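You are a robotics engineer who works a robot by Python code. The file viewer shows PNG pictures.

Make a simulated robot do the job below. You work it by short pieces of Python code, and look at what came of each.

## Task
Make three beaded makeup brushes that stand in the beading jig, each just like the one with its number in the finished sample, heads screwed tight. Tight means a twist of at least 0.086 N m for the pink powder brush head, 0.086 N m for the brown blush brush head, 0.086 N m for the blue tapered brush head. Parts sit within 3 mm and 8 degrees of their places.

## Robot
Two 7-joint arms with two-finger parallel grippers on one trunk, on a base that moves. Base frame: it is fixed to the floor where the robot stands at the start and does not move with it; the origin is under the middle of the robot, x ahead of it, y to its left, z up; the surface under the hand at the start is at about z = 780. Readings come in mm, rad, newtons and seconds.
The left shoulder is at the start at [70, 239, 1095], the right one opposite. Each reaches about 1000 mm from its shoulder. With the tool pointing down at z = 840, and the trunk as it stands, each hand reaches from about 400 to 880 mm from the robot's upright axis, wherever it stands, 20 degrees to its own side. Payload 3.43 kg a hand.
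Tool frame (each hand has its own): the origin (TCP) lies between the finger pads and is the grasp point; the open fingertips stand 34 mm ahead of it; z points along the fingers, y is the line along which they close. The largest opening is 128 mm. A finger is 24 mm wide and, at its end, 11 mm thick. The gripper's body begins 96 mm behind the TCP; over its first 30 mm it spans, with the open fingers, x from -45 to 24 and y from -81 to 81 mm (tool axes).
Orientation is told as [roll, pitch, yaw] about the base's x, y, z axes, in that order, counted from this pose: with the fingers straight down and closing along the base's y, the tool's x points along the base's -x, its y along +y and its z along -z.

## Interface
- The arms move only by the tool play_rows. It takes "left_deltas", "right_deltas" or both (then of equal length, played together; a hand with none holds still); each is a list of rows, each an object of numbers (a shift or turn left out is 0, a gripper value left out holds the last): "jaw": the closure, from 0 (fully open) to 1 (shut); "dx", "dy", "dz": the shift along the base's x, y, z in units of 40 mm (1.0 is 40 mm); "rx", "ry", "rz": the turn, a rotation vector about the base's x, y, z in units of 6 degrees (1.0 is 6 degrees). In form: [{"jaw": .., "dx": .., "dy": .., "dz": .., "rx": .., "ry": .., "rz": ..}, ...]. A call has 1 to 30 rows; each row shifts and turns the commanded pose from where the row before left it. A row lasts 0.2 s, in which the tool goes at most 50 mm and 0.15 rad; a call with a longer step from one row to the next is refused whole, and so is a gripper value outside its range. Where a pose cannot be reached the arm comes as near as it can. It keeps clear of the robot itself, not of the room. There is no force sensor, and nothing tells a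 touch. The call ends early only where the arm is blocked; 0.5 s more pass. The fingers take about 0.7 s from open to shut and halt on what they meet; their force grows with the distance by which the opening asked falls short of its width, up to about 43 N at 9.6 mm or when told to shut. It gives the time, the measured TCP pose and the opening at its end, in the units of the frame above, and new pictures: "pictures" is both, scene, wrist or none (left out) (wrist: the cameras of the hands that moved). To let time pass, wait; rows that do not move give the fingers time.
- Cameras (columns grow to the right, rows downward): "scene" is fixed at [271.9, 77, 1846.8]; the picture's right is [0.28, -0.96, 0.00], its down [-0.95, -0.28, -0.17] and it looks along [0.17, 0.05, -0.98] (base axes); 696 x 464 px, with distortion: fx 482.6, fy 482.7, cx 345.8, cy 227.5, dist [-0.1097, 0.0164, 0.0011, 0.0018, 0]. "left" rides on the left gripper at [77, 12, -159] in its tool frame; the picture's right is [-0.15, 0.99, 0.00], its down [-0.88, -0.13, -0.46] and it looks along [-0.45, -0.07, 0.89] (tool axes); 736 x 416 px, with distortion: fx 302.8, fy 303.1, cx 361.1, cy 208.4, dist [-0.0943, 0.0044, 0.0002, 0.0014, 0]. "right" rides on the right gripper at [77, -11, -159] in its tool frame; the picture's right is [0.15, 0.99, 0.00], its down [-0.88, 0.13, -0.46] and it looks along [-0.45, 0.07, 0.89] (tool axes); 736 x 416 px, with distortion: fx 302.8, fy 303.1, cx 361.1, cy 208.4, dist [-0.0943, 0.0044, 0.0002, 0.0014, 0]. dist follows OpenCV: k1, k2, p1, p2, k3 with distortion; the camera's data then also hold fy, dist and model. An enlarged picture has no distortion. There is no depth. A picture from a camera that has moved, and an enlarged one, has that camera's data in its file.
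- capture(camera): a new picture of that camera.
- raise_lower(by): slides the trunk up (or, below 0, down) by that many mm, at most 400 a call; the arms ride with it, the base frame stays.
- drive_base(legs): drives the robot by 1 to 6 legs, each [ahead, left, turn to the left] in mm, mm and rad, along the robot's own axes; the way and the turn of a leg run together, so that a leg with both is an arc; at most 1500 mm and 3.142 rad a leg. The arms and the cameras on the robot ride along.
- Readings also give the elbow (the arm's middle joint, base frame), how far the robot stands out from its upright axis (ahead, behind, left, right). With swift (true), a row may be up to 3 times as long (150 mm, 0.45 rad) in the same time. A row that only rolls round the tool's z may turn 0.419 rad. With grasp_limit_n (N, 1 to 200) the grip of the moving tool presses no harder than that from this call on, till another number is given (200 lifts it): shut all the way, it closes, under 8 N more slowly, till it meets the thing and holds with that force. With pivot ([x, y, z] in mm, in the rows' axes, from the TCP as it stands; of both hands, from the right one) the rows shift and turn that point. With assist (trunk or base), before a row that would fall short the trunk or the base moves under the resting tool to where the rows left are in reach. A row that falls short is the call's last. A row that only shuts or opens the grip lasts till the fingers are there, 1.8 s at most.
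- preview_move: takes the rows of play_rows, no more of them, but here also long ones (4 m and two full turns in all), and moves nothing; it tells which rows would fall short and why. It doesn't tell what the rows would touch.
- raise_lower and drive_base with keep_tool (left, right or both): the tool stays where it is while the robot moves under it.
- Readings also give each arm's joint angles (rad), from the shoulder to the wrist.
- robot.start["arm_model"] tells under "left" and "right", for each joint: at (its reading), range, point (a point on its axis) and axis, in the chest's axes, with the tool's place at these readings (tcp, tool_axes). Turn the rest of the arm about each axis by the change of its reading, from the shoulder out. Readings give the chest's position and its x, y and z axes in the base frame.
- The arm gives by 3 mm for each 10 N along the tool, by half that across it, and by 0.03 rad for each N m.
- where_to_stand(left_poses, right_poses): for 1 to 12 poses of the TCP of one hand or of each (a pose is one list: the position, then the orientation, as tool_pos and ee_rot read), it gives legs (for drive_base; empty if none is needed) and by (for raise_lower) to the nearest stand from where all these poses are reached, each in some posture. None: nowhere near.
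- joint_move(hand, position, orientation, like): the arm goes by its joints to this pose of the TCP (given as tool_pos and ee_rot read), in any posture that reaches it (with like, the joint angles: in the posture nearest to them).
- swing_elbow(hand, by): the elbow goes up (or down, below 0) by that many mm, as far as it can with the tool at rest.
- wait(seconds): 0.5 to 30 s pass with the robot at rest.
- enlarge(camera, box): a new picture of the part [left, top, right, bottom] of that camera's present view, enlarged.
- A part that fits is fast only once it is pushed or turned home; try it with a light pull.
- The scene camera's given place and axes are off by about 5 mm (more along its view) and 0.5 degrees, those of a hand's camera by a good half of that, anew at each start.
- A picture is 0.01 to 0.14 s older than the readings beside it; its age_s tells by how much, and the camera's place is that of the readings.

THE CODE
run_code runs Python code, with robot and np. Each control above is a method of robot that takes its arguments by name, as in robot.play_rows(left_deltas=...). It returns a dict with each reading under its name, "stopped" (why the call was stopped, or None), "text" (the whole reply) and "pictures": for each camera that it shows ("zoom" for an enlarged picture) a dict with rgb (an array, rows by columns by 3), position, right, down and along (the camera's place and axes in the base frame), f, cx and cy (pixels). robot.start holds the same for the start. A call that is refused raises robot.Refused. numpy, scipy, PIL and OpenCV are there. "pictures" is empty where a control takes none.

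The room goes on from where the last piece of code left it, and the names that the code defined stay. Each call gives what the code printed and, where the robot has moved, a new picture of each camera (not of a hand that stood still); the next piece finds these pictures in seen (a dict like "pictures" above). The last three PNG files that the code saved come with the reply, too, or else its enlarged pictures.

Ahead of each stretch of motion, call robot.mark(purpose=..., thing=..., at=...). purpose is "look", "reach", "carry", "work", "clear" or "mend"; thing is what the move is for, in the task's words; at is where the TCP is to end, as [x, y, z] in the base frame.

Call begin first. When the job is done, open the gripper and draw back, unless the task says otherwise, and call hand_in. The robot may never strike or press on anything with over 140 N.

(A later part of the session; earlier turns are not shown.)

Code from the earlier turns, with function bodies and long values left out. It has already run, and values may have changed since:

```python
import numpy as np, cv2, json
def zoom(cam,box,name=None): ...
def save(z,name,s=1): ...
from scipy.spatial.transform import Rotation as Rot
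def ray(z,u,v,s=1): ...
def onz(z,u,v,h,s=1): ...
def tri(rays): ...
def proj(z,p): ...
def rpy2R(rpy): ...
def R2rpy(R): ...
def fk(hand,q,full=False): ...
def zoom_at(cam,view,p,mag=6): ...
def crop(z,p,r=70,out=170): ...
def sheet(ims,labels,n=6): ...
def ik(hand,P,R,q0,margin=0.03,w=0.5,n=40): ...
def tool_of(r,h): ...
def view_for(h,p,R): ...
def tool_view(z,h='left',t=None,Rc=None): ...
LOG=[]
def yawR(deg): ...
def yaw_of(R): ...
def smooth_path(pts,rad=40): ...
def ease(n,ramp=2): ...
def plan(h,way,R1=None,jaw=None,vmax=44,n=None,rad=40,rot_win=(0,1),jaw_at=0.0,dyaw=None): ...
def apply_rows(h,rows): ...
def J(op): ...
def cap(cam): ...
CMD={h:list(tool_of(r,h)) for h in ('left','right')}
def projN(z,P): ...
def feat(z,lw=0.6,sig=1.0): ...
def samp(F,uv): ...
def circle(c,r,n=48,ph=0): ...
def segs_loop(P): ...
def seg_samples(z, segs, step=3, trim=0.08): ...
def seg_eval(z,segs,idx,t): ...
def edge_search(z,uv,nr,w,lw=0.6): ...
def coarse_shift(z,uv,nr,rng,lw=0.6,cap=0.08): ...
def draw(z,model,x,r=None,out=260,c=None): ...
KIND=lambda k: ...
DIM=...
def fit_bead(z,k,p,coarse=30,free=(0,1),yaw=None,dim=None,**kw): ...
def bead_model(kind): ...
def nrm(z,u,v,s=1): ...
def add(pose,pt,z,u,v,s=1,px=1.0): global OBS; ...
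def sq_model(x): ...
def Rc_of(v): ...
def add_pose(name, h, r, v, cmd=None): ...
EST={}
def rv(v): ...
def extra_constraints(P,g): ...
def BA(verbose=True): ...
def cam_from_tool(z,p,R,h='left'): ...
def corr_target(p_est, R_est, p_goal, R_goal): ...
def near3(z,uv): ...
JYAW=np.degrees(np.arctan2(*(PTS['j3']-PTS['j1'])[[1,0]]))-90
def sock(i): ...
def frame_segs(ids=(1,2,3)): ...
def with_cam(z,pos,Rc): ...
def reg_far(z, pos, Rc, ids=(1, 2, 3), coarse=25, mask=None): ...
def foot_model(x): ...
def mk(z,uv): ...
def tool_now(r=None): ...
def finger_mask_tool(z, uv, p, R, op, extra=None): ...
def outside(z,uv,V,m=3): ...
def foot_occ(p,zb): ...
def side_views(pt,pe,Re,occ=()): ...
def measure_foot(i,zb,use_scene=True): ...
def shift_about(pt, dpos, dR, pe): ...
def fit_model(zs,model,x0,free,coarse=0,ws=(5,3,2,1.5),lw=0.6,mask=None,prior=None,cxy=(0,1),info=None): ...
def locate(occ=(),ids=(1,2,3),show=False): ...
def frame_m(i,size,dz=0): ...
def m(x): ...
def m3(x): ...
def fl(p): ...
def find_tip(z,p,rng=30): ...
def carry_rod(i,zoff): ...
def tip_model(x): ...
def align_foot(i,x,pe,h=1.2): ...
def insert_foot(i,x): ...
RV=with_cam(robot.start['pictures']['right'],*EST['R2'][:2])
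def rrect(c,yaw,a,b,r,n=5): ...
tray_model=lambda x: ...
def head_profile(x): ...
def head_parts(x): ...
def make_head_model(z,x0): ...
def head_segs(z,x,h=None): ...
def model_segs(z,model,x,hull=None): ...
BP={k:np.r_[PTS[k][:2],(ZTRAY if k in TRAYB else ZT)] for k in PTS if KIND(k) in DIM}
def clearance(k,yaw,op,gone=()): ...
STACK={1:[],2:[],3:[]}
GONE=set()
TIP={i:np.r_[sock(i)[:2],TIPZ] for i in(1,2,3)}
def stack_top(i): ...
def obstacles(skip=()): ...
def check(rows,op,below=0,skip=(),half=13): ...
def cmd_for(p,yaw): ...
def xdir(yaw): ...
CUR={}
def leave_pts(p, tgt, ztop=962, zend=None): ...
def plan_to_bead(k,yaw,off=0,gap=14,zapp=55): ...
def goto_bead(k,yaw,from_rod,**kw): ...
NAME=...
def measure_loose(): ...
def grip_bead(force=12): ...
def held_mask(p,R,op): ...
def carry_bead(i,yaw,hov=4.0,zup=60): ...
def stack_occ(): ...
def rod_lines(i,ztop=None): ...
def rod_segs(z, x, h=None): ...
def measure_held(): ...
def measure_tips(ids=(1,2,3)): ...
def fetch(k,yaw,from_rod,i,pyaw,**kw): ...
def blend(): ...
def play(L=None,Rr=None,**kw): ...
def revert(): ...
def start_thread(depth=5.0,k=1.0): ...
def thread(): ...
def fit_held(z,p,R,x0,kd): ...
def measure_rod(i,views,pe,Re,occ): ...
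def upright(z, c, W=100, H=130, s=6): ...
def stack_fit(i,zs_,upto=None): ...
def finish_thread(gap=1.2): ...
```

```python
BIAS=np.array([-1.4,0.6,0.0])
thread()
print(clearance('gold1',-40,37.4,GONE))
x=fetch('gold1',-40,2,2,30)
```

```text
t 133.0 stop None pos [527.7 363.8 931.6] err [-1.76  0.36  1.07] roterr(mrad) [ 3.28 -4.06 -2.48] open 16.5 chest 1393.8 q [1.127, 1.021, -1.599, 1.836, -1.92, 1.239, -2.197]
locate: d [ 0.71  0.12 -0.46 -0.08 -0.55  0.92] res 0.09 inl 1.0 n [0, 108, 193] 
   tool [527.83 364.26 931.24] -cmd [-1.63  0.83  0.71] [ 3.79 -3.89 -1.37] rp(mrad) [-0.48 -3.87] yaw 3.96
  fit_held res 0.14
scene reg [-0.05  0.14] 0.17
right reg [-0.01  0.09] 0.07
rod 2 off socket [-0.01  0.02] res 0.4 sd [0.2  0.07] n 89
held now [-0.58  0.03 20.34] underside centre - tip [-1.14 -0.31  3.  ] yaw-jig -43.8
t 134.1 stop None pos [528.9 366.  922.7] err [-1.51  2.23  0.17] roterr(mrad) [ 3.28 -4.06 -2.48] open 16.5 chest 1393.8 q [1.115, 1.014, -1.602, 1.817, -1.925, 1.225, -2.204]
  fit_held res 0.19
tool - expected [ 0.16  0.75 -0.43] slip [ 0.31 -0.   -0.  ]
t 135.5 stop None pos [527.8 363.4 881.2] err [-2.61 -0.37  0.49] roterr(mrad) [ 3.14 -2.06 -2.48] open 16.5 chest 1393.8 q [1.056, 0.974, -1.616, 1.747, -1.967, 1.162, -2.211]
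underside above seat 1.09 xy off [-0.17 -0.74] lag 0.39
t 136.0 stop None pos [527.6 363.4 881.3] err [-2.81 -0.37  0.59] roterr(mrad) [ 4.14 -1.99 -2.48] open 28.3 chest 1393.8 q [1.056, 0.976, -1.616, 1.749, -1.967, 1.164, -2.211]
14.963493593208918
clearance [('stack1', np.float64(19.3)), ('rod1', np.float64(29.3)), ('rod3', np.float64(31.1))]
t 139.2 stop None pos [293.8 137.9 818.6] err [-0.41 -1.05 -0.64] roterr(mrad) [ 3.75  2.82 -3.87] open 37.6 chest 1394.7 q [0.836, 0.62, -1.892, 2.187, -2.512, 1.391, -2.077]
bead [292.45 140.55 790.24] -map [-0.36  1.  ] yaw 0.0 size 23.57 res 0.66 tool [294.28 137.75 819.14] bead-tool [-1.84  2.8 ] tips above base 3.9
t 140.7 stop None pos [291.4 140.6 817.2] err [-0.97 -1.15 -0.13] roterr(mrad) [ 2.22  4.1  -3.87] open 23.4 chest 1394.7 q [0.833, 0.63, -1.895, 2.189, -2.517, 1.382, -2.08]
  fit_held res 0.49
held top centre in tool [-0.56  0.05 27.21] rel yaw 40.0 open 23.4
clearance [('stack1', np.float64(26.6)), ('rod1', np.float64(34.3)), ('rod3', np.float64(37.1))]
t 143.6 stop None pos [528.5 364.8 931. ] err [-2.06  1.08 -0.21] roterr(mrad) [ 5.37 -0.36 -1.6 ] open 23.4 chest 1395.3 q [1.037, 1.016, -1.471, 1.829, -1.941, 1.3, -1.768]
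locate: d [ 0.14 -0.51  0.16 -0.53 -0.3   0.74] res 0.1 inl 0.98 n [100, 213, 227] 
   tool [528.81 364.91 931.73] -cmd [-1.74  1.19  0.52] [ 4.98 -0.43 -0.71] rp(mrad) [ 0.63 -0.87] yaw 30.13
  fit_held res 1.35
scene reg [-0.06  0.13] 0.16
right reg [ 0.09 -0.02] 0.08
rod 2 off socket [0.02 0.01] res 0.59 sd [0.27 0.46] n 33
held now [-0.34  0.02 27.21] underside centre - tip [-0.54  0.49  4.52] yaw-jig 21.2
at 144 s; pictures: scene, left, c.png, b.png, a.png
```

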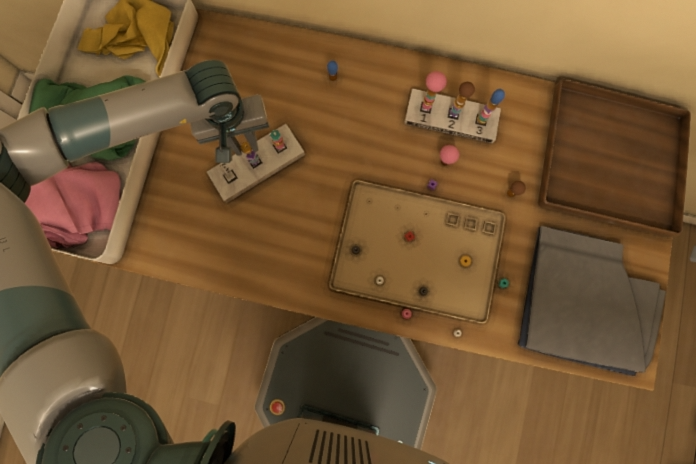

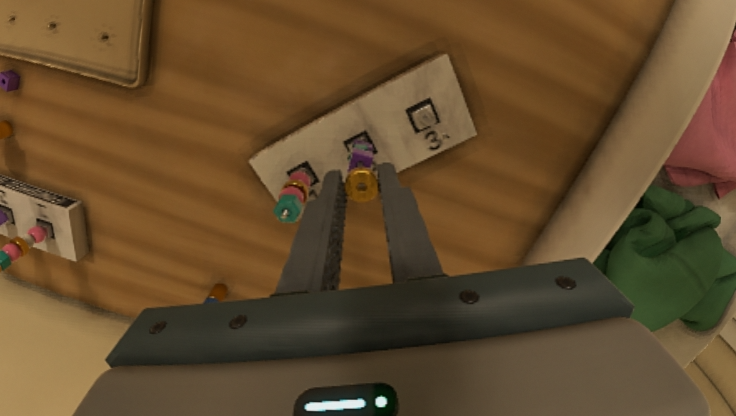

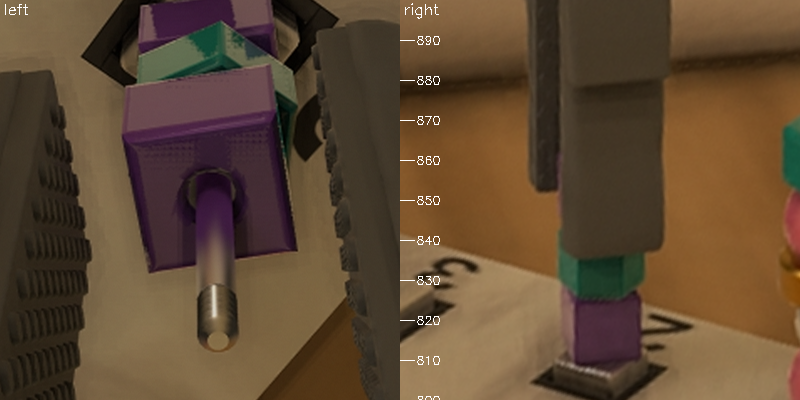

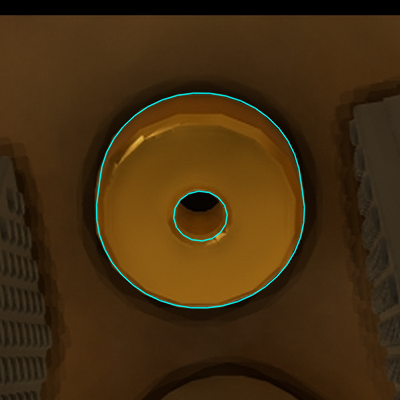

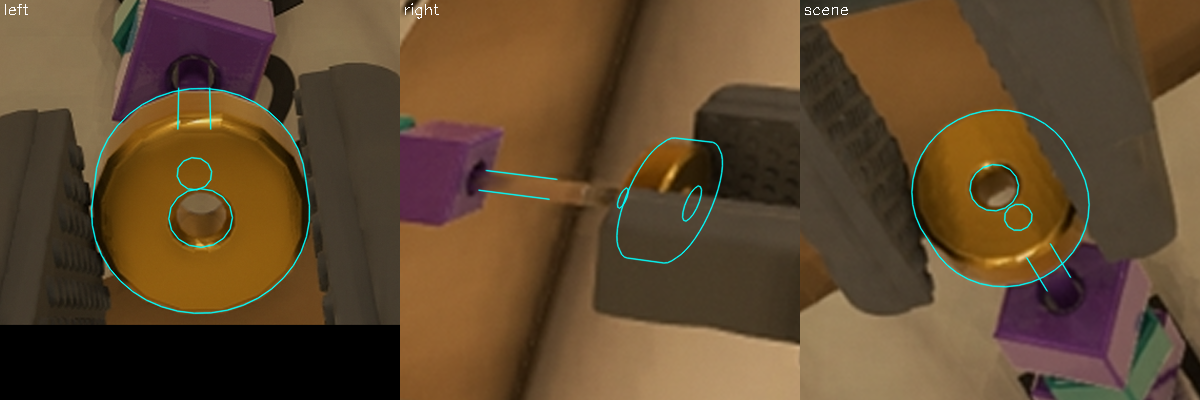

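```python
BIAS_J=np.array([-1.4,0.8,0.3]); BIAS_T=np.array([-1.4,-0.8,-0.4])
def fetch(k,yaw,from_rod,i,pyaw,**kw):
    global BIAS
    BIAS=BIAS_T
    goto_bead(k,yaw,from_rod,**kw); save(CUR['im'],'b.png')
    d=CUR['x'][:2]-BP[k][:2]; assert np.linalg.norm(d)<2.5
    o=grip_bead(); assert abs(o-(DIM[CUR['kd']][0]-1.5))<CUR.get('tol',1.9)
    BIAS=BIAS_J
    return carry_bead(i,pyaw)
thread()
x=fetch('wh2',28,2,2,30)
```

```text
t 144.9 stop None pos [527.6 363.9 922.2] err [-3.29  0.53  0.51] roterr(mrad) [ 5.87 -1.23 -2.6 ] open 23.4 chest 1395.9 q [1.042, 1.007, -1.501, 1.812, -1.948, 1.274, -1.765]
  fit_held res 1.11
tool - expected [-0.79  0.04 -0.15] slip [ 0.22 -0.01 -0.  ]
t 145.8 stop None pos [528.2 365.3 898.1] err [-2.69  1.93  1.47] roterr(mrad) [ 5.87 -1.23 -2.6 ] open 23.4 chest 1395.9 q [1.009, 0.988, -1.51, 1.77, -1.972, 1.234, -1.777]
underside above seat 2.41 xy off [-0.46  1.14] lag 1.66
t 146.4 stop None pos [528.8 364.4 896.5] err [-2.09  1.03 -0.13] roterr(mrad) [ 7.6  -0.23 -2.6 ] open 35.4 chest 1395.9 q [1.007, 0.986, -1.511, 1.768, -1.972, 1.234, -1.775]
clearance [('stack1', np.float64(17.1)), ('rod1', np.float64(20.9)), ('rod3', np.float64(24.4))]
t 150.5 stop None pos [351.9  24.7 821.4] err [-2.93 -1.14 -1.87] roterr(mrad) [ 4.35  3.59 -2.7 ] open 32.7 chest 1393.3 q [0.796, 0.363, -1.691, 1.962, -2.393, 1.51, -0.981]
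bead [353.14  25.36 798.57] -map [-0.29  0.31] yaw 0.0 size 17.11 res 0.32 tool [353.18  24.82 822.63] bead-tool [-0.04  0.53] tips above base 3.95
t 152.1 stop None pos [352.7  25.1 820.2] err [-2.1  -1.28 -1.32] roterr(mrad) [ 2.93  6.24 -0.71] open 15.0 chest 1393.3 q [0.796, 0.365, -1.693, 1.958, -2.393, 1.504, -0.984]
  fit_held res 0.36
held top centre in tool [ 0.42  0.04 21.93] rel yaw -28.1 open 15.0
clearance [('stack1', np.float64(28.8)), ('rod1', np.float64(36.9)), ('rod3', np.float64(40.4))]
t 155.2 stop None pos [531.3 364.1 931.3] err [-0.13  0.09  0.77] roterr(mrad) [ 6.1   2.36 -4.61] open 15.0 chest 1393.6 q [1.059, 1.009, -1.496, 1.822, -1.932, 1.299, -1.768]
locate: d [-0.11 -0.83  0.71 -0.41  0.13 -0.22] res 0.14 inl 1.0 n [112, 223, 224] 
   tool [531.6  363.22 931.68] -cmd [ 0.18 -0.79  1.15] [ 7.43  4.26 -5.08] rp(mrad) [5.1  1.98] yaw 29.88
  fit_held res 0.4
scene reg [-0.05  0.13] 0.17
right reg [0.04 0.03] 0.09
rod 2 off socket [0.07 0.02] res 0.44 sd [0.27 0.16] n 44
held now [ 0.49  0.04 21.93] underside centre - tip [ 1.37 -1.56  4.85] yaw-jig -47.1
at 155 s; pictures: scene, left, c.png, b.png, a.png
```

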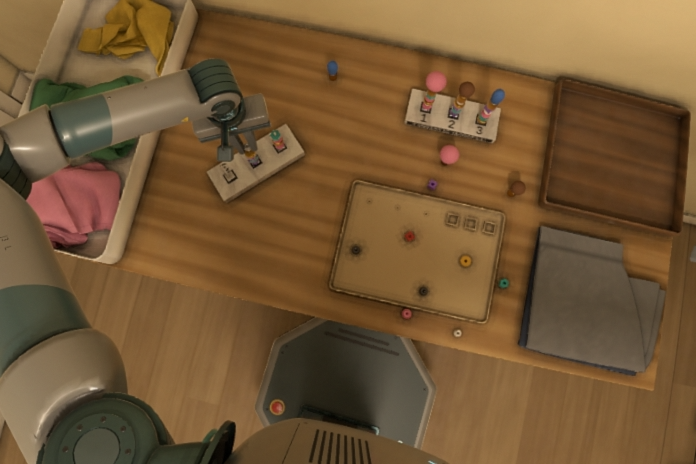

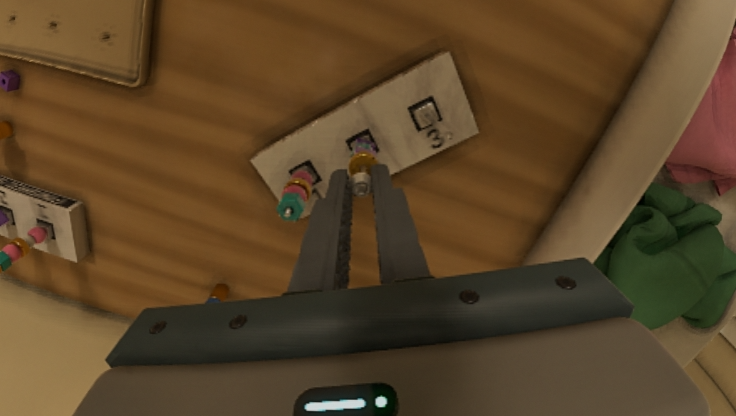

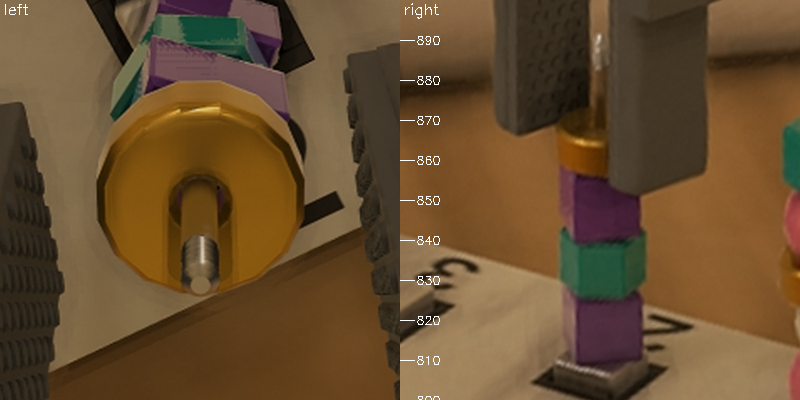

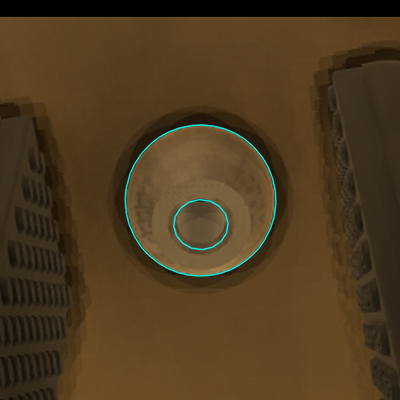

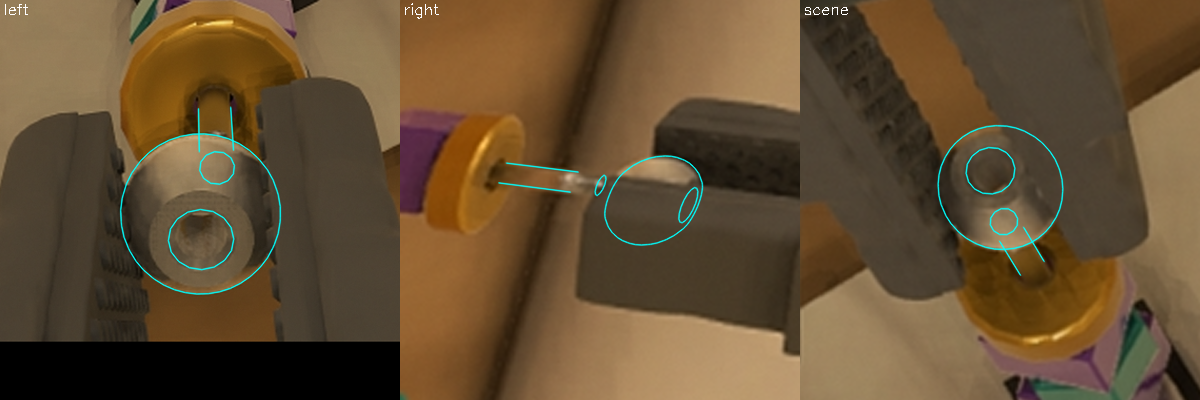

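```python
thread()
x=fetch('gold3',30,2,3,30)
```

```text
t 156.0 stop None pos [530.1 365.7 930. ] err [-0.48  0.71  1.32] roterr(mrad) [ 3.5   0.86 -4.6 ] open 15.0 chest 1393.6 q [1.056, 1.016, -1.494, 1.822, -1.932, 1.286, -1.773]
locate: d [ 0.26 -1.17  0.52 -0.82 -0.26 -0.1 ] res 0.1 inl 1.0 n [116, 222, 225] 
   tool [530.58 364.8  930.39] -cmd [ 0.   -0.19  1.71] [ 1.75  0.11 -4.18] rp(mrad) [-1.89  1.22] yaw 29.93
  fit_held res 0.32
scene reg [-0.06  0.14] 0.16
right reg [0.02 0.14] 0.07
rod 2 off socket [0.1  0.08] res 0.44 sd [0.28 0.18] n 37
held now [ 0.49  0.03 21.93] underside centre - tip [ 0.4  -0.17  3.56] yaw-jig -47.1
t 157.1 stop None pos [527.9 365.9 921.2] err [-2.44  0.89  1.08] roterr(mrad) [ 3.5   0.86 -4.6 ] open 15.0 chest 1393.6 q [1.042, 1.012, -1.497, 1.812, -1.941, 1.272, -1.775]
  fit_held res 0.37
tool - expected [-2.12  1.02 -0.64] slip [-0.01  0.   -0.  ]
t 157.9 stop None pos [528.4 364.7 904.7] err [-1.94 -0.31  0.39] roterr(mrad) [ 1.77 -0.14 -6.6 ] open 15.0 chest 1393.7 q [1.019, 0.995, -1.504, 1.782, -1.957, 1.248, -1.782]
underside above seat 0.07 xy off [-0.92 -0.33] lag 0.26
t 158.5 stop None pos [529.2 365.4 903.3] err [-1.14  0.39 -1.01] roterr(mrad) [ 2.5   2.59 -6.6 ] open 28.6 chest 1393.6 q [1.019, 0.995, -1.504, 1.784, -1.958, 1.248, -1.78]
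clearance [('stack1', np.float64(18.5)), ('rod1', np.float64(22.6)), ('rod3', np.float64(23.0))]
t 162.7 stop None pos [ 446.3 -144.4  823.9] err [-1.79 -0.61  0.83] roterr(mrad) [ 4.37  1.36 -4.6 ] open 37.7 chest 1395.3 q [0.904, -0.042, -1.656, 1.408, -2.227, 1.426, -1.093]
bead [ 446.37 -145.19  793.67] -map [-0.32 -0.6 ] yaw 0.0 size 23.21 res 0.77 tool [ 446.37 -143.25  824.29] bead-tool [ 0.01 -1.94] tips above base 5.62
t 164.2 stop None pos [ 445.7 -145.2  819.3] err [-2.4   0.53 -0.16] roterr(mrad) [-1.97  2.32 -4.59] open 23.0 chest 1395.3 q [0.899, -0.045, -1.658, 1.398, -2.231, 1.415, -1.096]
  fit_held res 0.77
held top centre in tool [ 0.09  0.02 26.25] rel yaw -29.9 open 23.0
clearance [('stack2', np.float64(26.5)), ('rod2', np.float64(31.0)), ('red', np.float64(55.4))]
t 168.7 stop None pos [478.7 408.7 930. ] err [-3.62  1.45  0.05] roterr(mrad) [ 3.86  2.23 -4.6 ] open 23.0 chest 1395.4 q [1.016, 1.159, -1.513, 1.925, -1.95, 1.23, -1.794]
locate: d [ 0.75 -0.65  0.51 -0.45 -0.42 -0.89] res 0.12 inl 1.0 n [128, 232, 243] 
   tool [480.24 408.85 930.9 ] -cmd [-2.08  1.59  0.95] [ 4.24  2.55 -4.18] rp(mrad) [1.48 2.09] yaw 29.93
  fit_held res 1.29
scene reg [-0.02  0.08] 0.14
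right reg [0.03 0.07] 0.06
rod 3 off socket [0.07 0.62] res 0.46 sd [0.2  0.14] n 81
held now [ 0.43  0.03 26.25] underside centre - tip [-1.01  0.71  4.65] yaw-jig -48.9
at 169 s; pictures: scene, left, c.png, b.png, a.png
```

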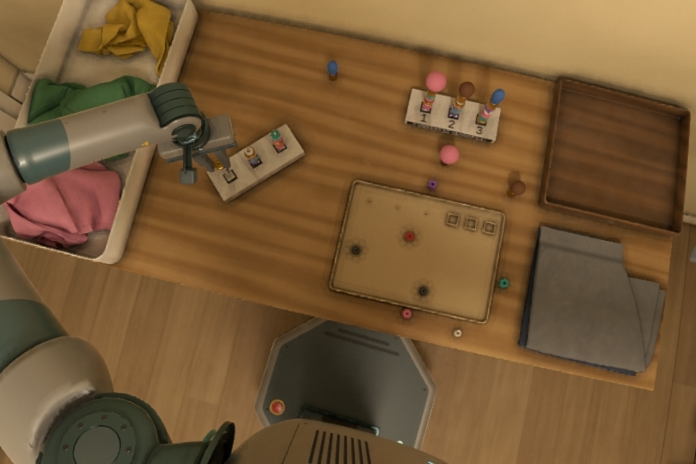

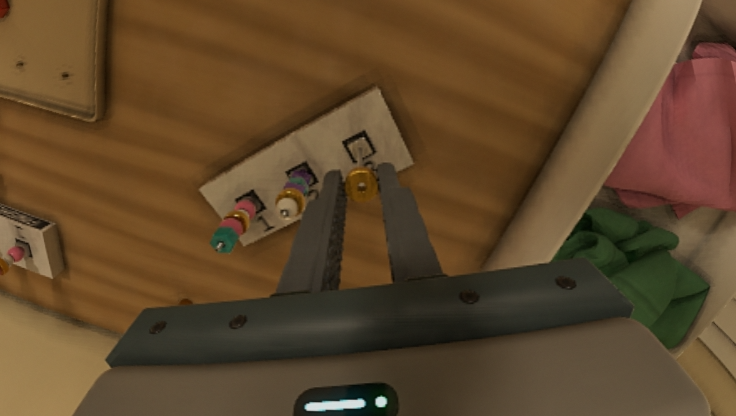

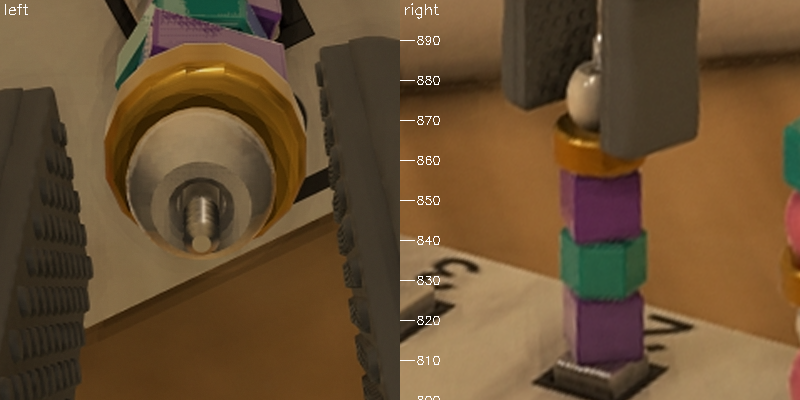

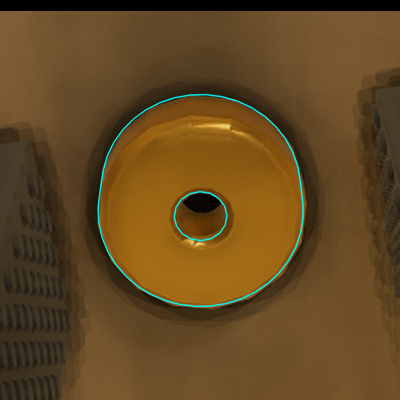

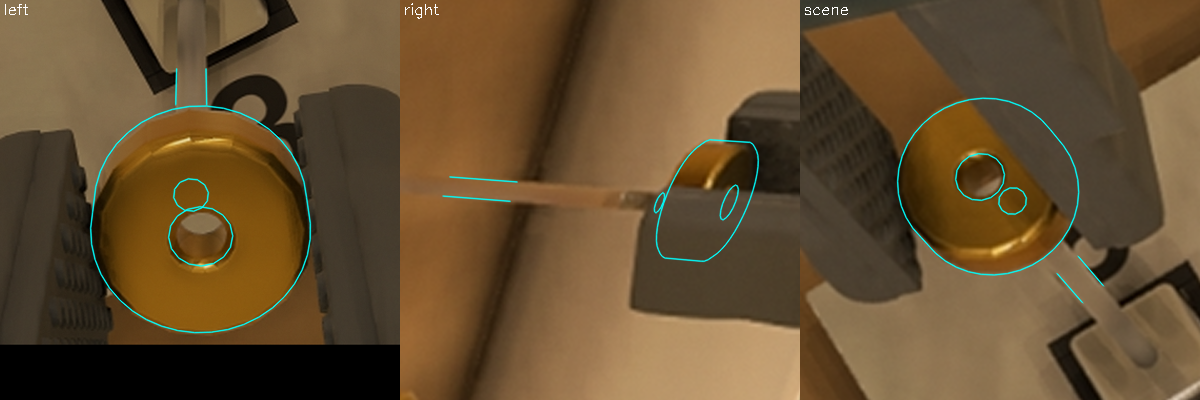

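```python
thread()
BIAS=BIAS_T
x=goto_bead('teal3',93.9,3,off=-2,gap=16)
```

```text
t 169.9 stop None pos [479.  407.4 921.5] err [-3.95  0.67  1.2 ] roterr(mrad) [ 3.86  2.23 -4.6 ] open 23.0 chest 1395.4 q [1.002, 1.148, -1.518, 1.913, -1.963, 1.216, -1.791]
  fit_held res 1.11
tool - expected [-1.76 -0.76  0.05] slip [0.12 0.01 0.  ]
t 171.6 stop None pos [478.  408.2 848.9] err [-4.95  1.47  0.36] roterr(mrad) [ 2.13  1.23 -4.6 ] open 23.0 chest 1395.4 q [0.901, 1.075, -1.545, 1.777, -2.033, 1.098, -1.808]
underside above seat 0.65 xy off [-2.09  0.47] lag 0.42
t 172.3 stop None pos [478.4 408.2 848.6] err [-4.55  1.47  0.06] roterr(mrad) [ 3.86  2.23 -4.6 ] open 35.0 chest 1395.4 q [0.901, 1.073, -1.545, 1.775, -2.032, 1.1, -1.81]
clearance [('stack2', np.float64(8.4)), ('rod2', np.float64(18.4)), ('rod1', np.float64(63.1))]
t 177.0 stop None pos [ 419.8 -240.7  818.9] err [-4.64 -1.38 -1.24] roterr(mrad) [ 2.46  7.91 -5.88] open 35.0 chest 1392.9 q [0.778, -0.276, -1.536, 1.147, -2.367, 1.482, -0.063]
bead [ 422.87 -238.5   794.04] -map [-0.03 -0.38] yaw 33.8 size 18.84 res 0.35 tool [ 419.92 -240.09  818.68] bead-tool [2.95 1.58] tips above base 3.44
at 177 s; pictures: scene, left, c.png, a.png
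```

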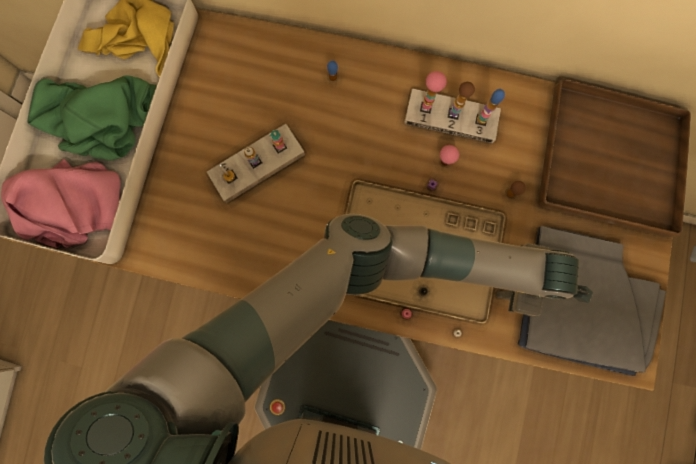

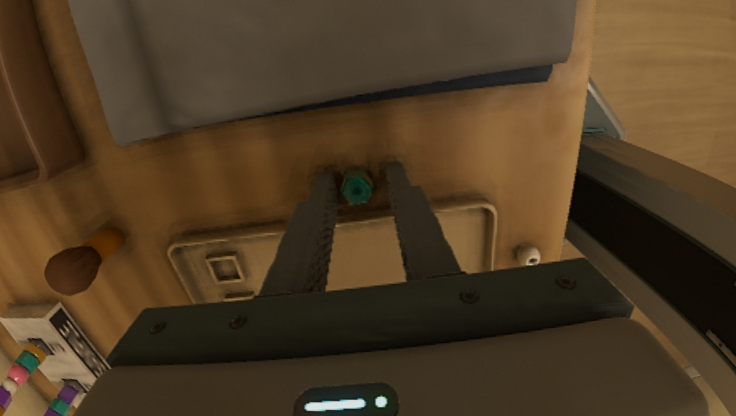

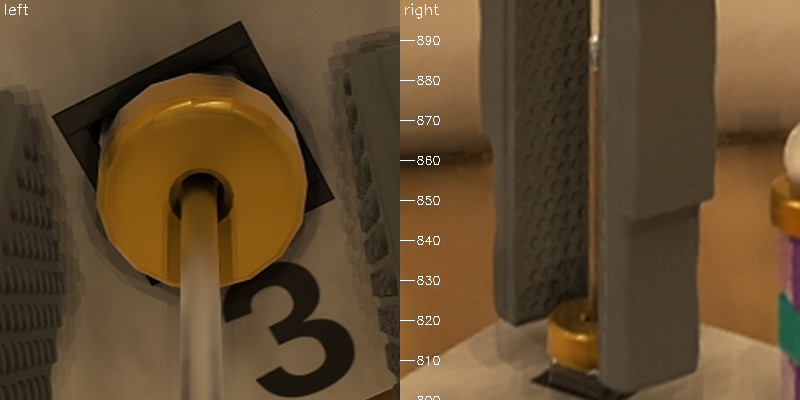

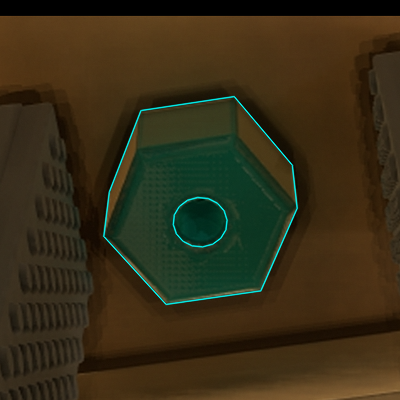

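```python
E=np.array([np.array(d['left_tool_pos'])-p_ for t_,p_,R_,d in LOG]); ER=np.array([1000*Rot.from_matrix(rpy2R(d['left_ee_rot'])@R_.T).as_rotvec() for t_,p_,R_,d in LOG])
print(len(E),E.mean(0),E.std(0),ER.mean(0),ER.std(0))
for lag in (1,2,3,5,8,12,20): print(lag,(E[lag:]-E[:-lag]).std(0),(ER[lag:]-ER[:-lag]).std(0))
print(np.round(E[-30:].T,1))
```

```text
92 [-1.84 -0.26  0.09] [1.03 1.21 1.13] [ 4.09  0.07 -3.38] [2.23 2.27 2.53]
1 [0.95 1.3  1.38] [2.61 2.33 2.25]
2 [1.19 1.47 1.76] [3.12 2.83 2.99]
3 [1.24 1.42 1.85] [3.2  3.04 3.59]
5 [1.34 1.64 1.57] [3.19 2.93 4.01]
8 [1.34 1.62 1.69] [3.12 2.9  3.77]
12 [1.18 1.64 1.6 ] [3.25 2.84 3.41]
20 [1.28 1.69 1.52] [2.97 3.02 3.74]
[[-2.8 -2.3 -2.8 -3.  -1.5 -0.5 -1.8 -1.5 -2.6 -2.8 -0.4 -1.  -2.1 -3.3 -2.7 -2.1 -2.9 -2.1 -0.1 -0.5 -2.4 -1.9 -1.1 -1.8 -2.4 -3.6 -3.9 -4.9 -4.5 -4.6]
 [ 0.3  0.5  0.5 -0.7  0.7  2.2  0.4  2.2 -0.4 -0.4 -1.  -1.1  1.1  0.5  1.9  1.  -1.1 -1.3  0.1  0.7  0.9 -0.3  0.4 -0.6  0.5  1.4  0.7  1.5  1.5 -1.4]
 [ 1.9  0.2  0.4  1.1  0.6  0.2  1.1  0.2  0.5  0.6 -0.6 -0.1 -0.2  0.5  1.5 -0.1 -1.9 -1.3  0.8  1.3  1.1  0.4 -1.   0.8 -0.2  0.   1.2  0.4  0.1 -1.2]]
at 177 s; pictures: none, as the robot has not moved
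```

```python
o=grip_bead(); save(CUR['im2'],'b.png')
assert 17<o<22.5
BIAS=np.array([-2.0,0.9,0.4])
py=JYAW+30-np.degrees((CUR['hyaw']+np.pi/6)%(np.pi/3)-np.pi/6); print(py)
x=carry_bead(3,py)
```

```text
t 178.4 stop None pos [ 423.8 -242.3  818.3] err [-3.73 -2.57 -0.89] roterr(mrad) [ 4.73  4.05 -6.87] open 21.4 chest 1392.9 q [0.782, -0.283, -1.538, 1.129, -2.365, 1.478, -0.07]
  fit_held res 0.26
held top centre in tool [-2.19  0.04 24.16] rel yaw -59.6 open 21.4
78.50719488994208
clearance [('stack2', np.float64(26.6)), ('rod2', np.float64(33.0)), ('red', np.float64(65.8))]
t 182.9 stop None pos [479.7 406.6 930.4] err [-2.7   1.71 -1.16] roterr(mrad) [ 7.93  4.3  -5.21] open 21.3 chest 1394.6 q [0.859, 1.145, -1.307, 1.927, -1.983, 1.312, -0.976]
locate: d [ 0.74 -0.2   0.5  -0.15 -0.42 -0.69] res 0.1 inl 0.99 n [137, 203, 138] 
   tool [480.34 407.09 930.78] -cmd [-2.06  2.2  -0.78] [ 7.67  3.95 -5.07] rp(mrad) [ 4.61 -2.81] yaw 78.39
  fit_held res 1.59
scene reg [-0.01  0.1 ] 0.13
right reg [-0.02  0.29] 0.1
rod 3 off socket [-0.49  0.76] res 0.43 sd [0.15 0.42] n 94
held now [-1.64  0.03 24.16] underside centre - tip [0.29 0.71 2.83] yaw-jig -29.5
at 183 s; pictures: scene, left, b.png, a.png
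```

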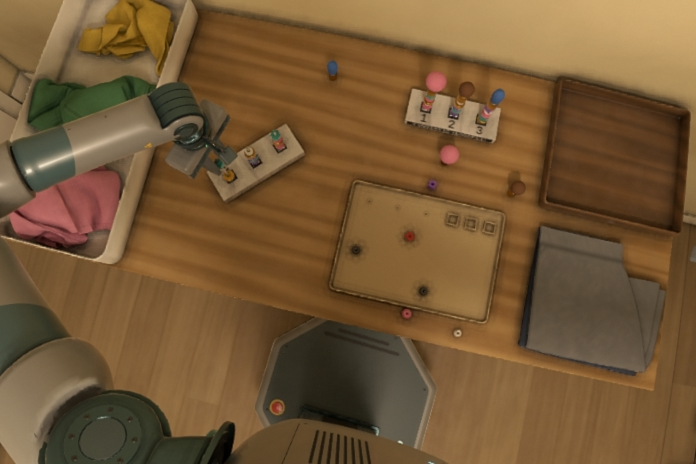

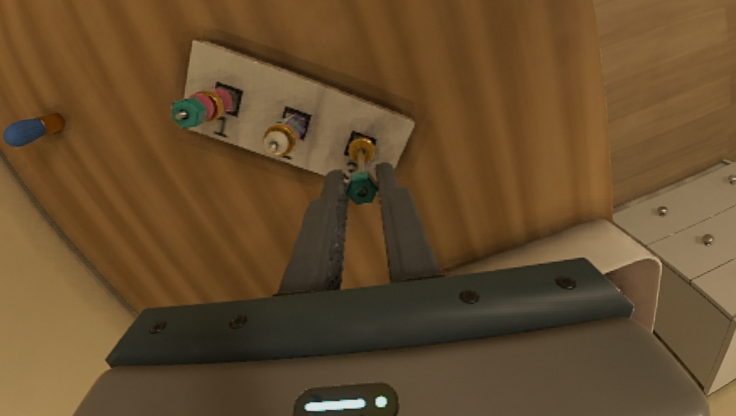

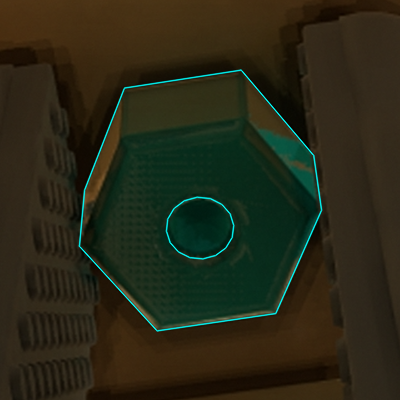

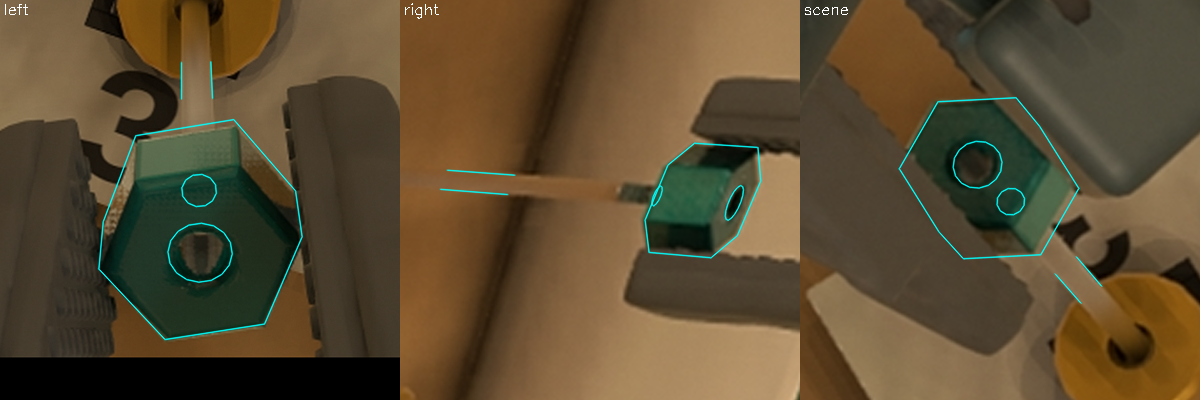

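```python
BIAS_J=np.array([-2.1,1.3,0.2])
thread()
x=fetch('pink2',3.4,3,3,30,off=-4)
```

```text
t 184.1 stop None pos [478.2 405.2 924. ] err [-3.83  0.83  0.27] roterr(mrad) [ 0.28  1.77 -5.21] open 21.3 chest 1394.6 q [0.846, 1.14, -1.309, 1.922, -1.988, 1.297, -0.974]
  fit_held res 1.42
tool - expected [-0.95 -1.05  1.18] slip [ 0.55 -0.    0.  ]
t 185.7 stop None pos [479.3 406.2 860.2] err [-2.73  1.83 -0.21] roterr(mrad) [ 0.28  1.77 -5.21] open 21.3 chest 1394.6 q [0.768, 1.077, -1.337, 1.801, -2.056, 1.194, -1.0]
underside above seat 1.28 xy off [-0.62  0.07] lag -0.1
t 186.2 stop None pos [477.9 404.  860.7] err [-4.13 -0.37  0.29] roterr(mrad) [ 0.68  3.73 -5.22] open 31.3 chest 1394.6 q [0.768, 1.075, -1.337, 1.803, -2.056, 1.197, -1.0]
clearance [('stack2', np.float64(9.4)), ('rod2', np.float64(19.3)), ('blk2', np.float64(32.9))]
t 190.2 stop None pos [295.6 -52.6 821.7] err [-2.69 -3.14  1.56] roterr(mrad) [ 5.82  3.11 -4.35] open 35.2 chest 1395.2 q [0.792, 0.166, -1.805, 1.927, -2.412, 1.55, -1.218]
bead [300.57 -51.39 798.44] -map [-0.31 -1.37] yaw 0.0 size 21.1 res 0.34 tool [295.41 -51.78 822.19] bead-tool [5.16 0.39] tips above base 6.95
t 192.0 stop None pos [296.7 -49.2 817.4] err [-2.76  0.1   1.71] roterr(mrad) [ 3.88  1.99 -4.35] open 18.4 chest 1395.2 q [0.791, 0.169, -1.808, 1.916, -2.419, 1.538, -1.223]
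  fit_held res 0.74
held top centre in tool [-4.41  0.03 19.02] rel yaw -3.4 open 18.4
clearance [('stack2', np.float64(28.4)), ('blk2', np.float64(31.6)), ('rod2', np.float64(36.2))]
t 195.9 stop None pos [474.3 405.  930.9] err [-4.24  0.44 -0.12] roterr(mrad) [ 5.87 -1.23 -2.6 ] open 18.4 chest 1394.3 q [1.016, 1.164, -1.52, 1.95, -1.962, 1.229, -1.772]
locate: d [-0.17 -0.16  0.06 -0.03  0.25 -0.43] res 0.1 inl 1.0 n [132, 185, 147] 
   tool [474.73 405.28 930.94] -cmd [-3.81  0.72 -0.08] [ 5.36 -1.38 -2.77] rp(mrad) [ 0.48 -1.87] yaw 30.01
  fit_held res 0.38
scene reg [-0.01  0.1 ] 0.12
right reg [ 0.34 -0.03] 0.09
rod 3 off socket [-0.48  0.32] res 0.54 sd [0.21 0.11] n 94
held now [-4.54  0.03 19.02] underside centre - tip [-1.59 -0.04  3.73] yaw-jig -22.2
at 196 s; pictures: scene, left, c.png, b.png, a.png
```

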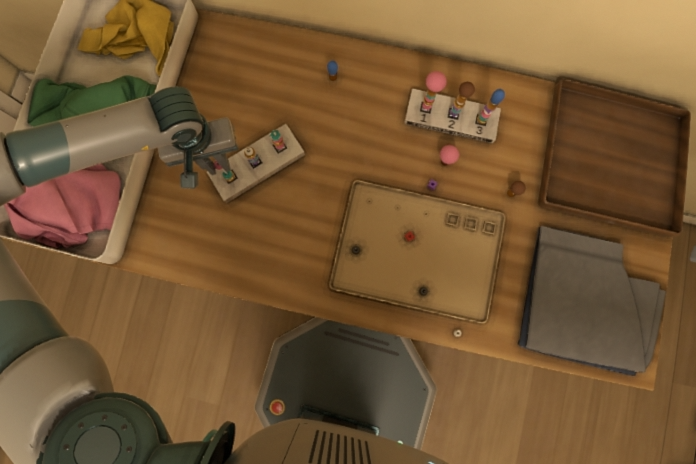

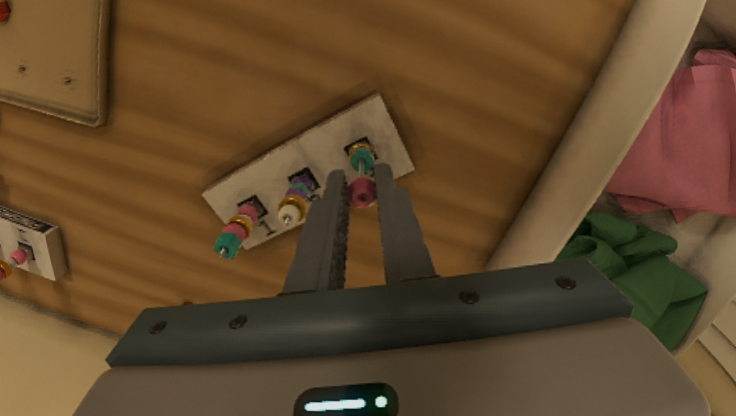

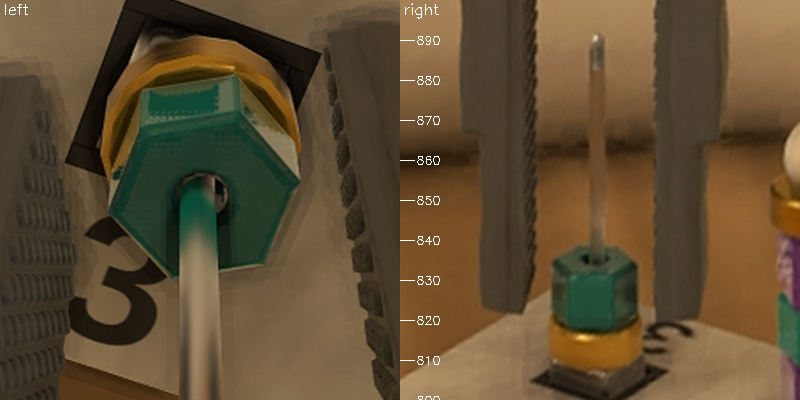

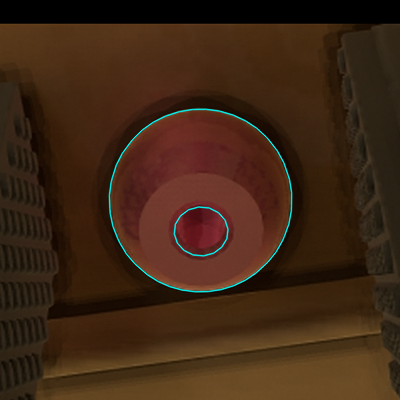

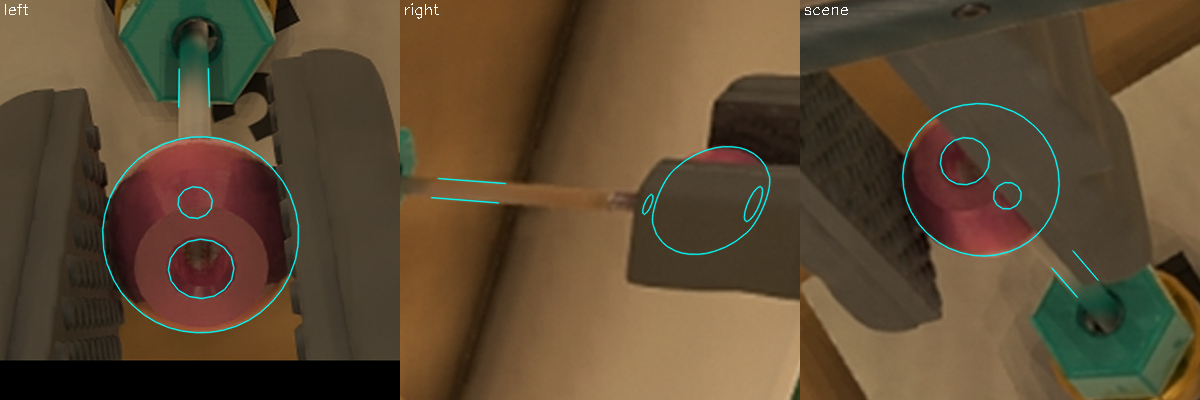

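```python
BIAS_J=np.array([-3.4,0.9,0.1]); BIAS=BIAS_J; BIAS_T=np.array([-2.7,-1.5,0.0])
thread()
x=fetch('wh3',3.4,3,3,30)
```

```text
t 196.4 stop None pos [476.7 404.3 930. ] err [-3.34 -0.27 -0.3 ] roterr(mrad) [ 5.87 -1.23 -2.6 ] open 18.4 chest 1394.3 q [1.018, 1.161, -1.518, 1.944, -1.96, 1.23, -1.773]
locate: d [ 0.17 -0.41  0.76 -0.47 -0.34 -0.43] res 0.11 inl 0.99 n [130, 187, 148] 
   tool [476.65 404.77 930.81] -cmd [-3.39  0.2   0.51] [ 5.4  -1.26 -2.52] rp(mrad) [ 0.58 -1.79] yaw 30.03
  fit_held res 0.37
scene reg [-0.01  0.1 ] 0.12
right reg [0.16 0.08] 0.11
rod 3 off socket [-0.67  0.28] res 0.56 sd [0.2  0.11] n 113
held now [-4.54  0.04 19.02] underside centre - tip [ 0.52 -0.51  3.59] yaw-jig -22.2
t 197.6 stop None pos [475.5 405.1 922.4] err [-4.08  0.08  0.69] roterr(mrad) [ 5.87 -1.23 -2.6 ] open 18.4 chest 1394.3 q [1.005, 1.155, -1.524, 1.932, -1.97, 1.218, -1.775]
  fit_held res 0.37
tool - expected [-0.03  0.26  0.15] slip [-0.06 -0.01  0.  ]
t 198.9 stop None pos [474.9 404.4 872.3] err [-4.68 -0.62  0.61] roterr(mrad) [ 3.36  3.1  -1.61] open 18.4 chest 1394.3 q [0.935, 1.105, -1.543, 1.845, -2.019, 1.141, -1.782]
underside above seat 1.7 xy off [-1.06 -0.29] lag 1.11
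t 199.5 stop None pos [476.3 404.3 873.4] err [-3.28 -0.72  1.71] roterr(mrad) [ 5.09  4.1  -1.61] open 33.6 chest 1394.3 q [0.937, 1.103, -1.543, 1.843, -2.019, 1.143, -1.782]
clearance [('stack2', np.float64(11.6)), ('rod2', np.float64(21.6)), ('blk2', np.float64(53.2))]
t 204.2 stop None pos [ 290.  -165.1  820.2] err [-4.44  0.14  0.76] roterr(mrad) [ 5.82  3.11 -6.35] open 31.2 chest 1394.7 q [0.785, -0.098, -1.803, 1.66, -2.36, 1.538, -1.216]
bead [ 292.43 -167.55  795.14] -map [ 0.68 -0.82] yaw 0.0 size 17.05 res 0.34 tool [ 290.7  -164.79  819.68] bead-tool [ 1.73 -2.76] tips above base 4.44
t 205.7 stop None pos [ 291.  -168.1  818.4] err [-5.17 -0.1   1.21] roterr(mrad) [ 6.99  0.18 -3.34] open 15.1 chest 1394.7 q [0.785, -0.106, -1.805, 1.644, -2.36, 1.532, -1.22]
  fit_held res 0.49
held top centre in tool [ 0.09  0.05 22.66] rel yaw -3.4 open 15.1
clearance [('stack2', np.float64(28.8)), ('rod2', np.float64(35.3)), ('blk2', np.float64(50.8))]
t 209.8 stop None pos [478.4 406.  931.2] err [-5.17 -0.71 -0.26] roterr(mrad) [ 7.6  -0.23 -2.6 ] open 15.1 chest 1394.6 q [1.016, 1.159, -1.511, 1.936, -1.955, 1.236, -1.784]
locate: d [ 0.64 -0.2   0.56 -0.24 -0.42 -0.38] res 0.13 inl 0.99 n [130, 198, 158] 
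   tool [479.26 406.47 932.55] -cmd [-4.31 -0.24  1.09] [ 6.35 -0.01 -3.04] rp(mrad) [ 2.03 -1.19] yaw 30.0
  fit_held res 0.53
scene reg [-0.01  0.1 ] 0.12
right reg [0.1  0.22] 0.1
rod 3 off socket [-0.72  0.17] res 0.44 sd [0.22 0.12] n 88
held now [ 0.18  0.03 22.65] underside centre - tip [-0.92 -1.03  4.99] yaw-jig -22.3
at 210 s; pictures: scene, left, c.png, b.png, a.png
```

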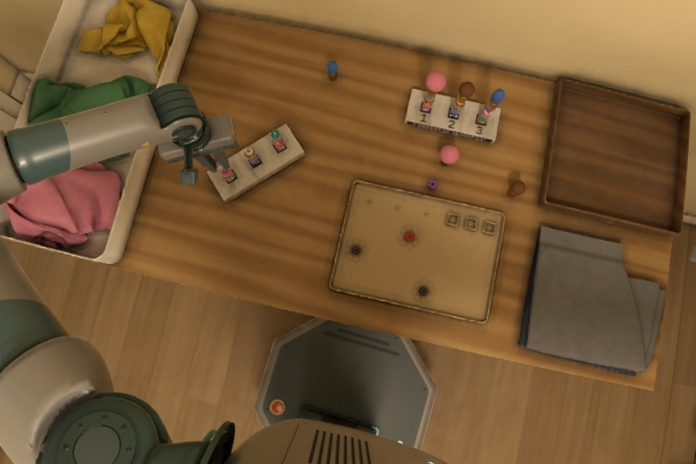

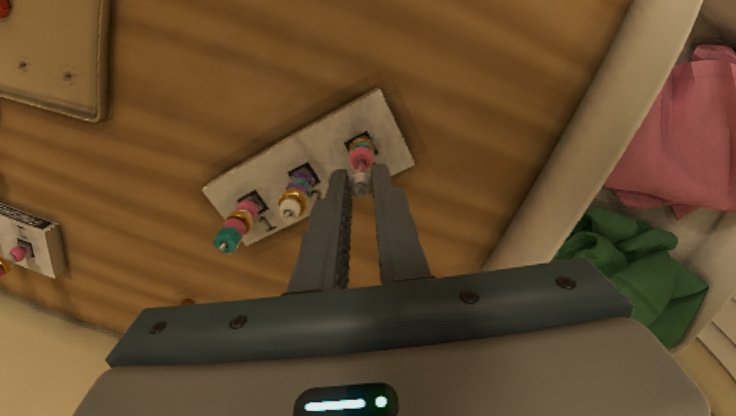

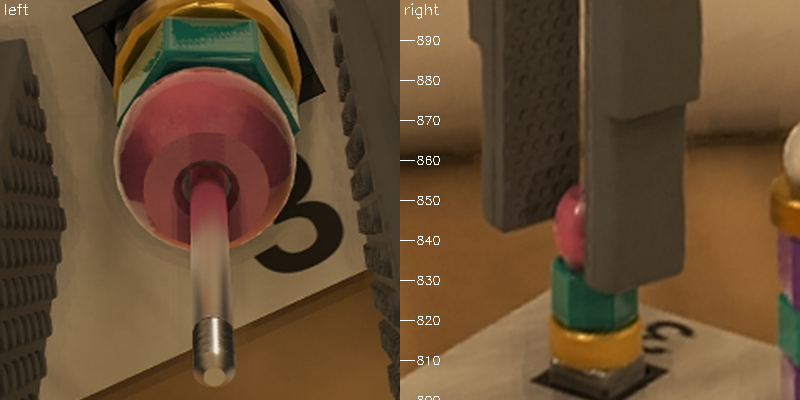

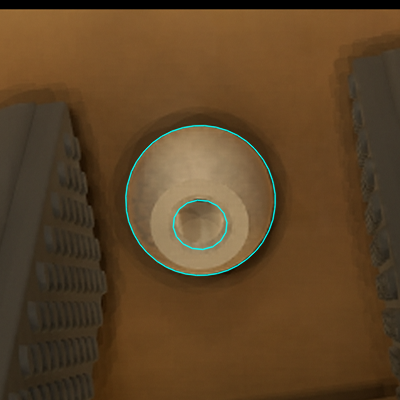

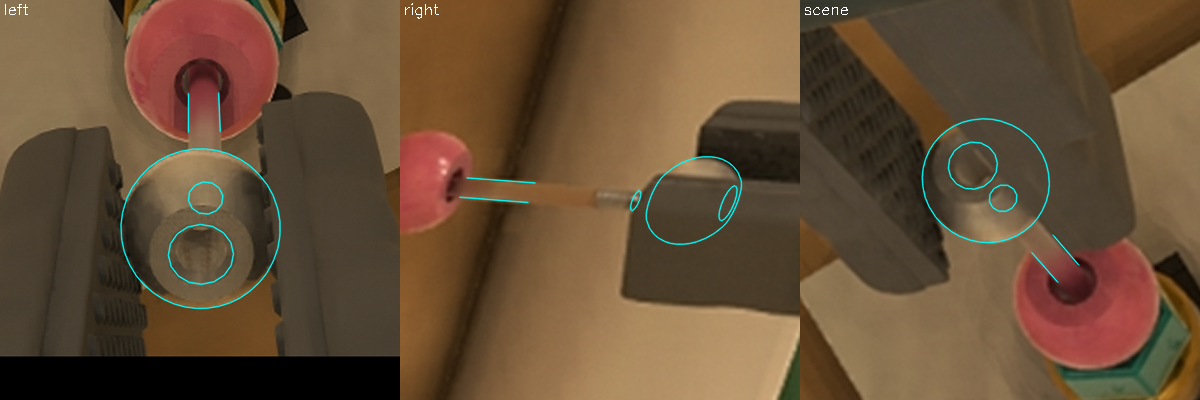

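```python
def recent_bias(n=7):
    E=np.array([np.array(d['left_tool_pos'])-p_ for t_,p_,R_,d in LOG[-n:]]); return E.mean(0)+[0.3,0,0]
BIAS=recent_bias(); print(BIAS)
thread()
BIAS_J=recent_bias()+[0,0.3,0]; BIAS_T=recent_bias()+[0,-0.8,-0.6]
x=fetch('purp3',-13.5,3,3,JYAW-45,off=1.5)
```

```text
[-4.01 -0.31  0.63]
t 211.2 stop None pos [480.1 407.8 921.8] err [-4.25  0.06  0.34] roterr(mrad) [ 7.6  -0.23 -2.6 ] open 15.1 chest 1394.6 q [1.002, 1.148, -1.515, 1.915, -1.965, 1.22, -1.789]
  fit_held res 0.44
tool - expected [-0.07  0.31 -0.96] slip [ 0.04 -0.02 -0.  ]
t 212.0 stop None pos [479.5 407.  890.6] err [-4.85 -0.74  1.39] roterr(mrad) [ 7.6  -0.23 -2.6 ] open 15.1 chest 1394.6 q [0.956, 1.119, -1.527, 1.859, -1.998, 1.169, -1.794]
underside above seat 2.03 xy off [-0.02 -0.04] lag 1.44
t 212.6 stop None pos [481.  407.8 890.9] err [-3.35  0.06  1.69] roterr(mrad) [ 8.46  0.28 -2.6 ] open 29.0 chest 1394.6 q [0.956, 1.117, -1.529, 1.857, -2.0, 1.168, -1.796]
clearance [('stack2', np.float64(12.1)), ('rod2', np.float64(20.0)), ('pink', np.float64(26.1))]
t 216.9 stop None pos [593.4 -31.1 821. ] err [-5.25 -0.8   1.14] roterr(mrad) [ 5.48 -2.41 -2.37] open 31.4 chest 1394.2 q [1.052, 0.103, -1.669, 1.182, -2.016, 1.248, -2.199]
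bead [592.3  -30.41 798.14] -map [-0.84  0.63] yaw 75.0 size 16.8 res 0.31 tool [594.49 -30.91 820.86] bead-tool [-2.2  0.5] tips above base 5.62
t 218.3 stop None pos [593.7 -30.3 818. ] err [-4.21 -0.15  0.76] roterr(mrad) [ 2.8  -0.74 -1.38] open 16.7 chest 1394.2 q [1.047, 0.103, -1.67, 1.175, -2.016, 1.243, -2.204]
  fit_held res 0.21
held top centre in tool [ 1.69  0.03 20.16] rel yaw 90.4 open 16.7
clearance [('rod2', np.float64(23.0)), ('stack2', np.float64(26.8)), ('pink', np.float64(26.8))]
t 222.3 stop None pos [481.3 410.3 932.5] err [-4.45  2.73  1.42] roterr(mrad) [ 9.92  1.42 -1.49] open 16.4 chest 1395.5 q [1.079, 1.159, -1.587, 1.925, -1.937, 1.213, -2.236]
locate: d [ 0.27 -0.25  0.16 -0.24 -0.24  0.38] res 0.07 inl 0.98 n [32, 32, 103] 
   tool [481.85 409.89 933.1 ] -cmd [-3.9   2.33  2.02] [ 8.82  1.66 -0.06] rp(mrad) [4.92 1.31] yaw 4.04
  fit_held res 0.2
scene reg [-0.01  0.1 ] 0.13
right reg [0.12 0.06] 0.07
rod 3 off socket [-0.71  0.08] res 0.31 sd [0.24 0.26] n 28
held now [ 2.09  0.03 20.16] underside centre - tip [-0.29  2.46  5.05] yaw-jig 45.9
at 222 s; pictures: scene, left, c.png, b.png, a.png
```

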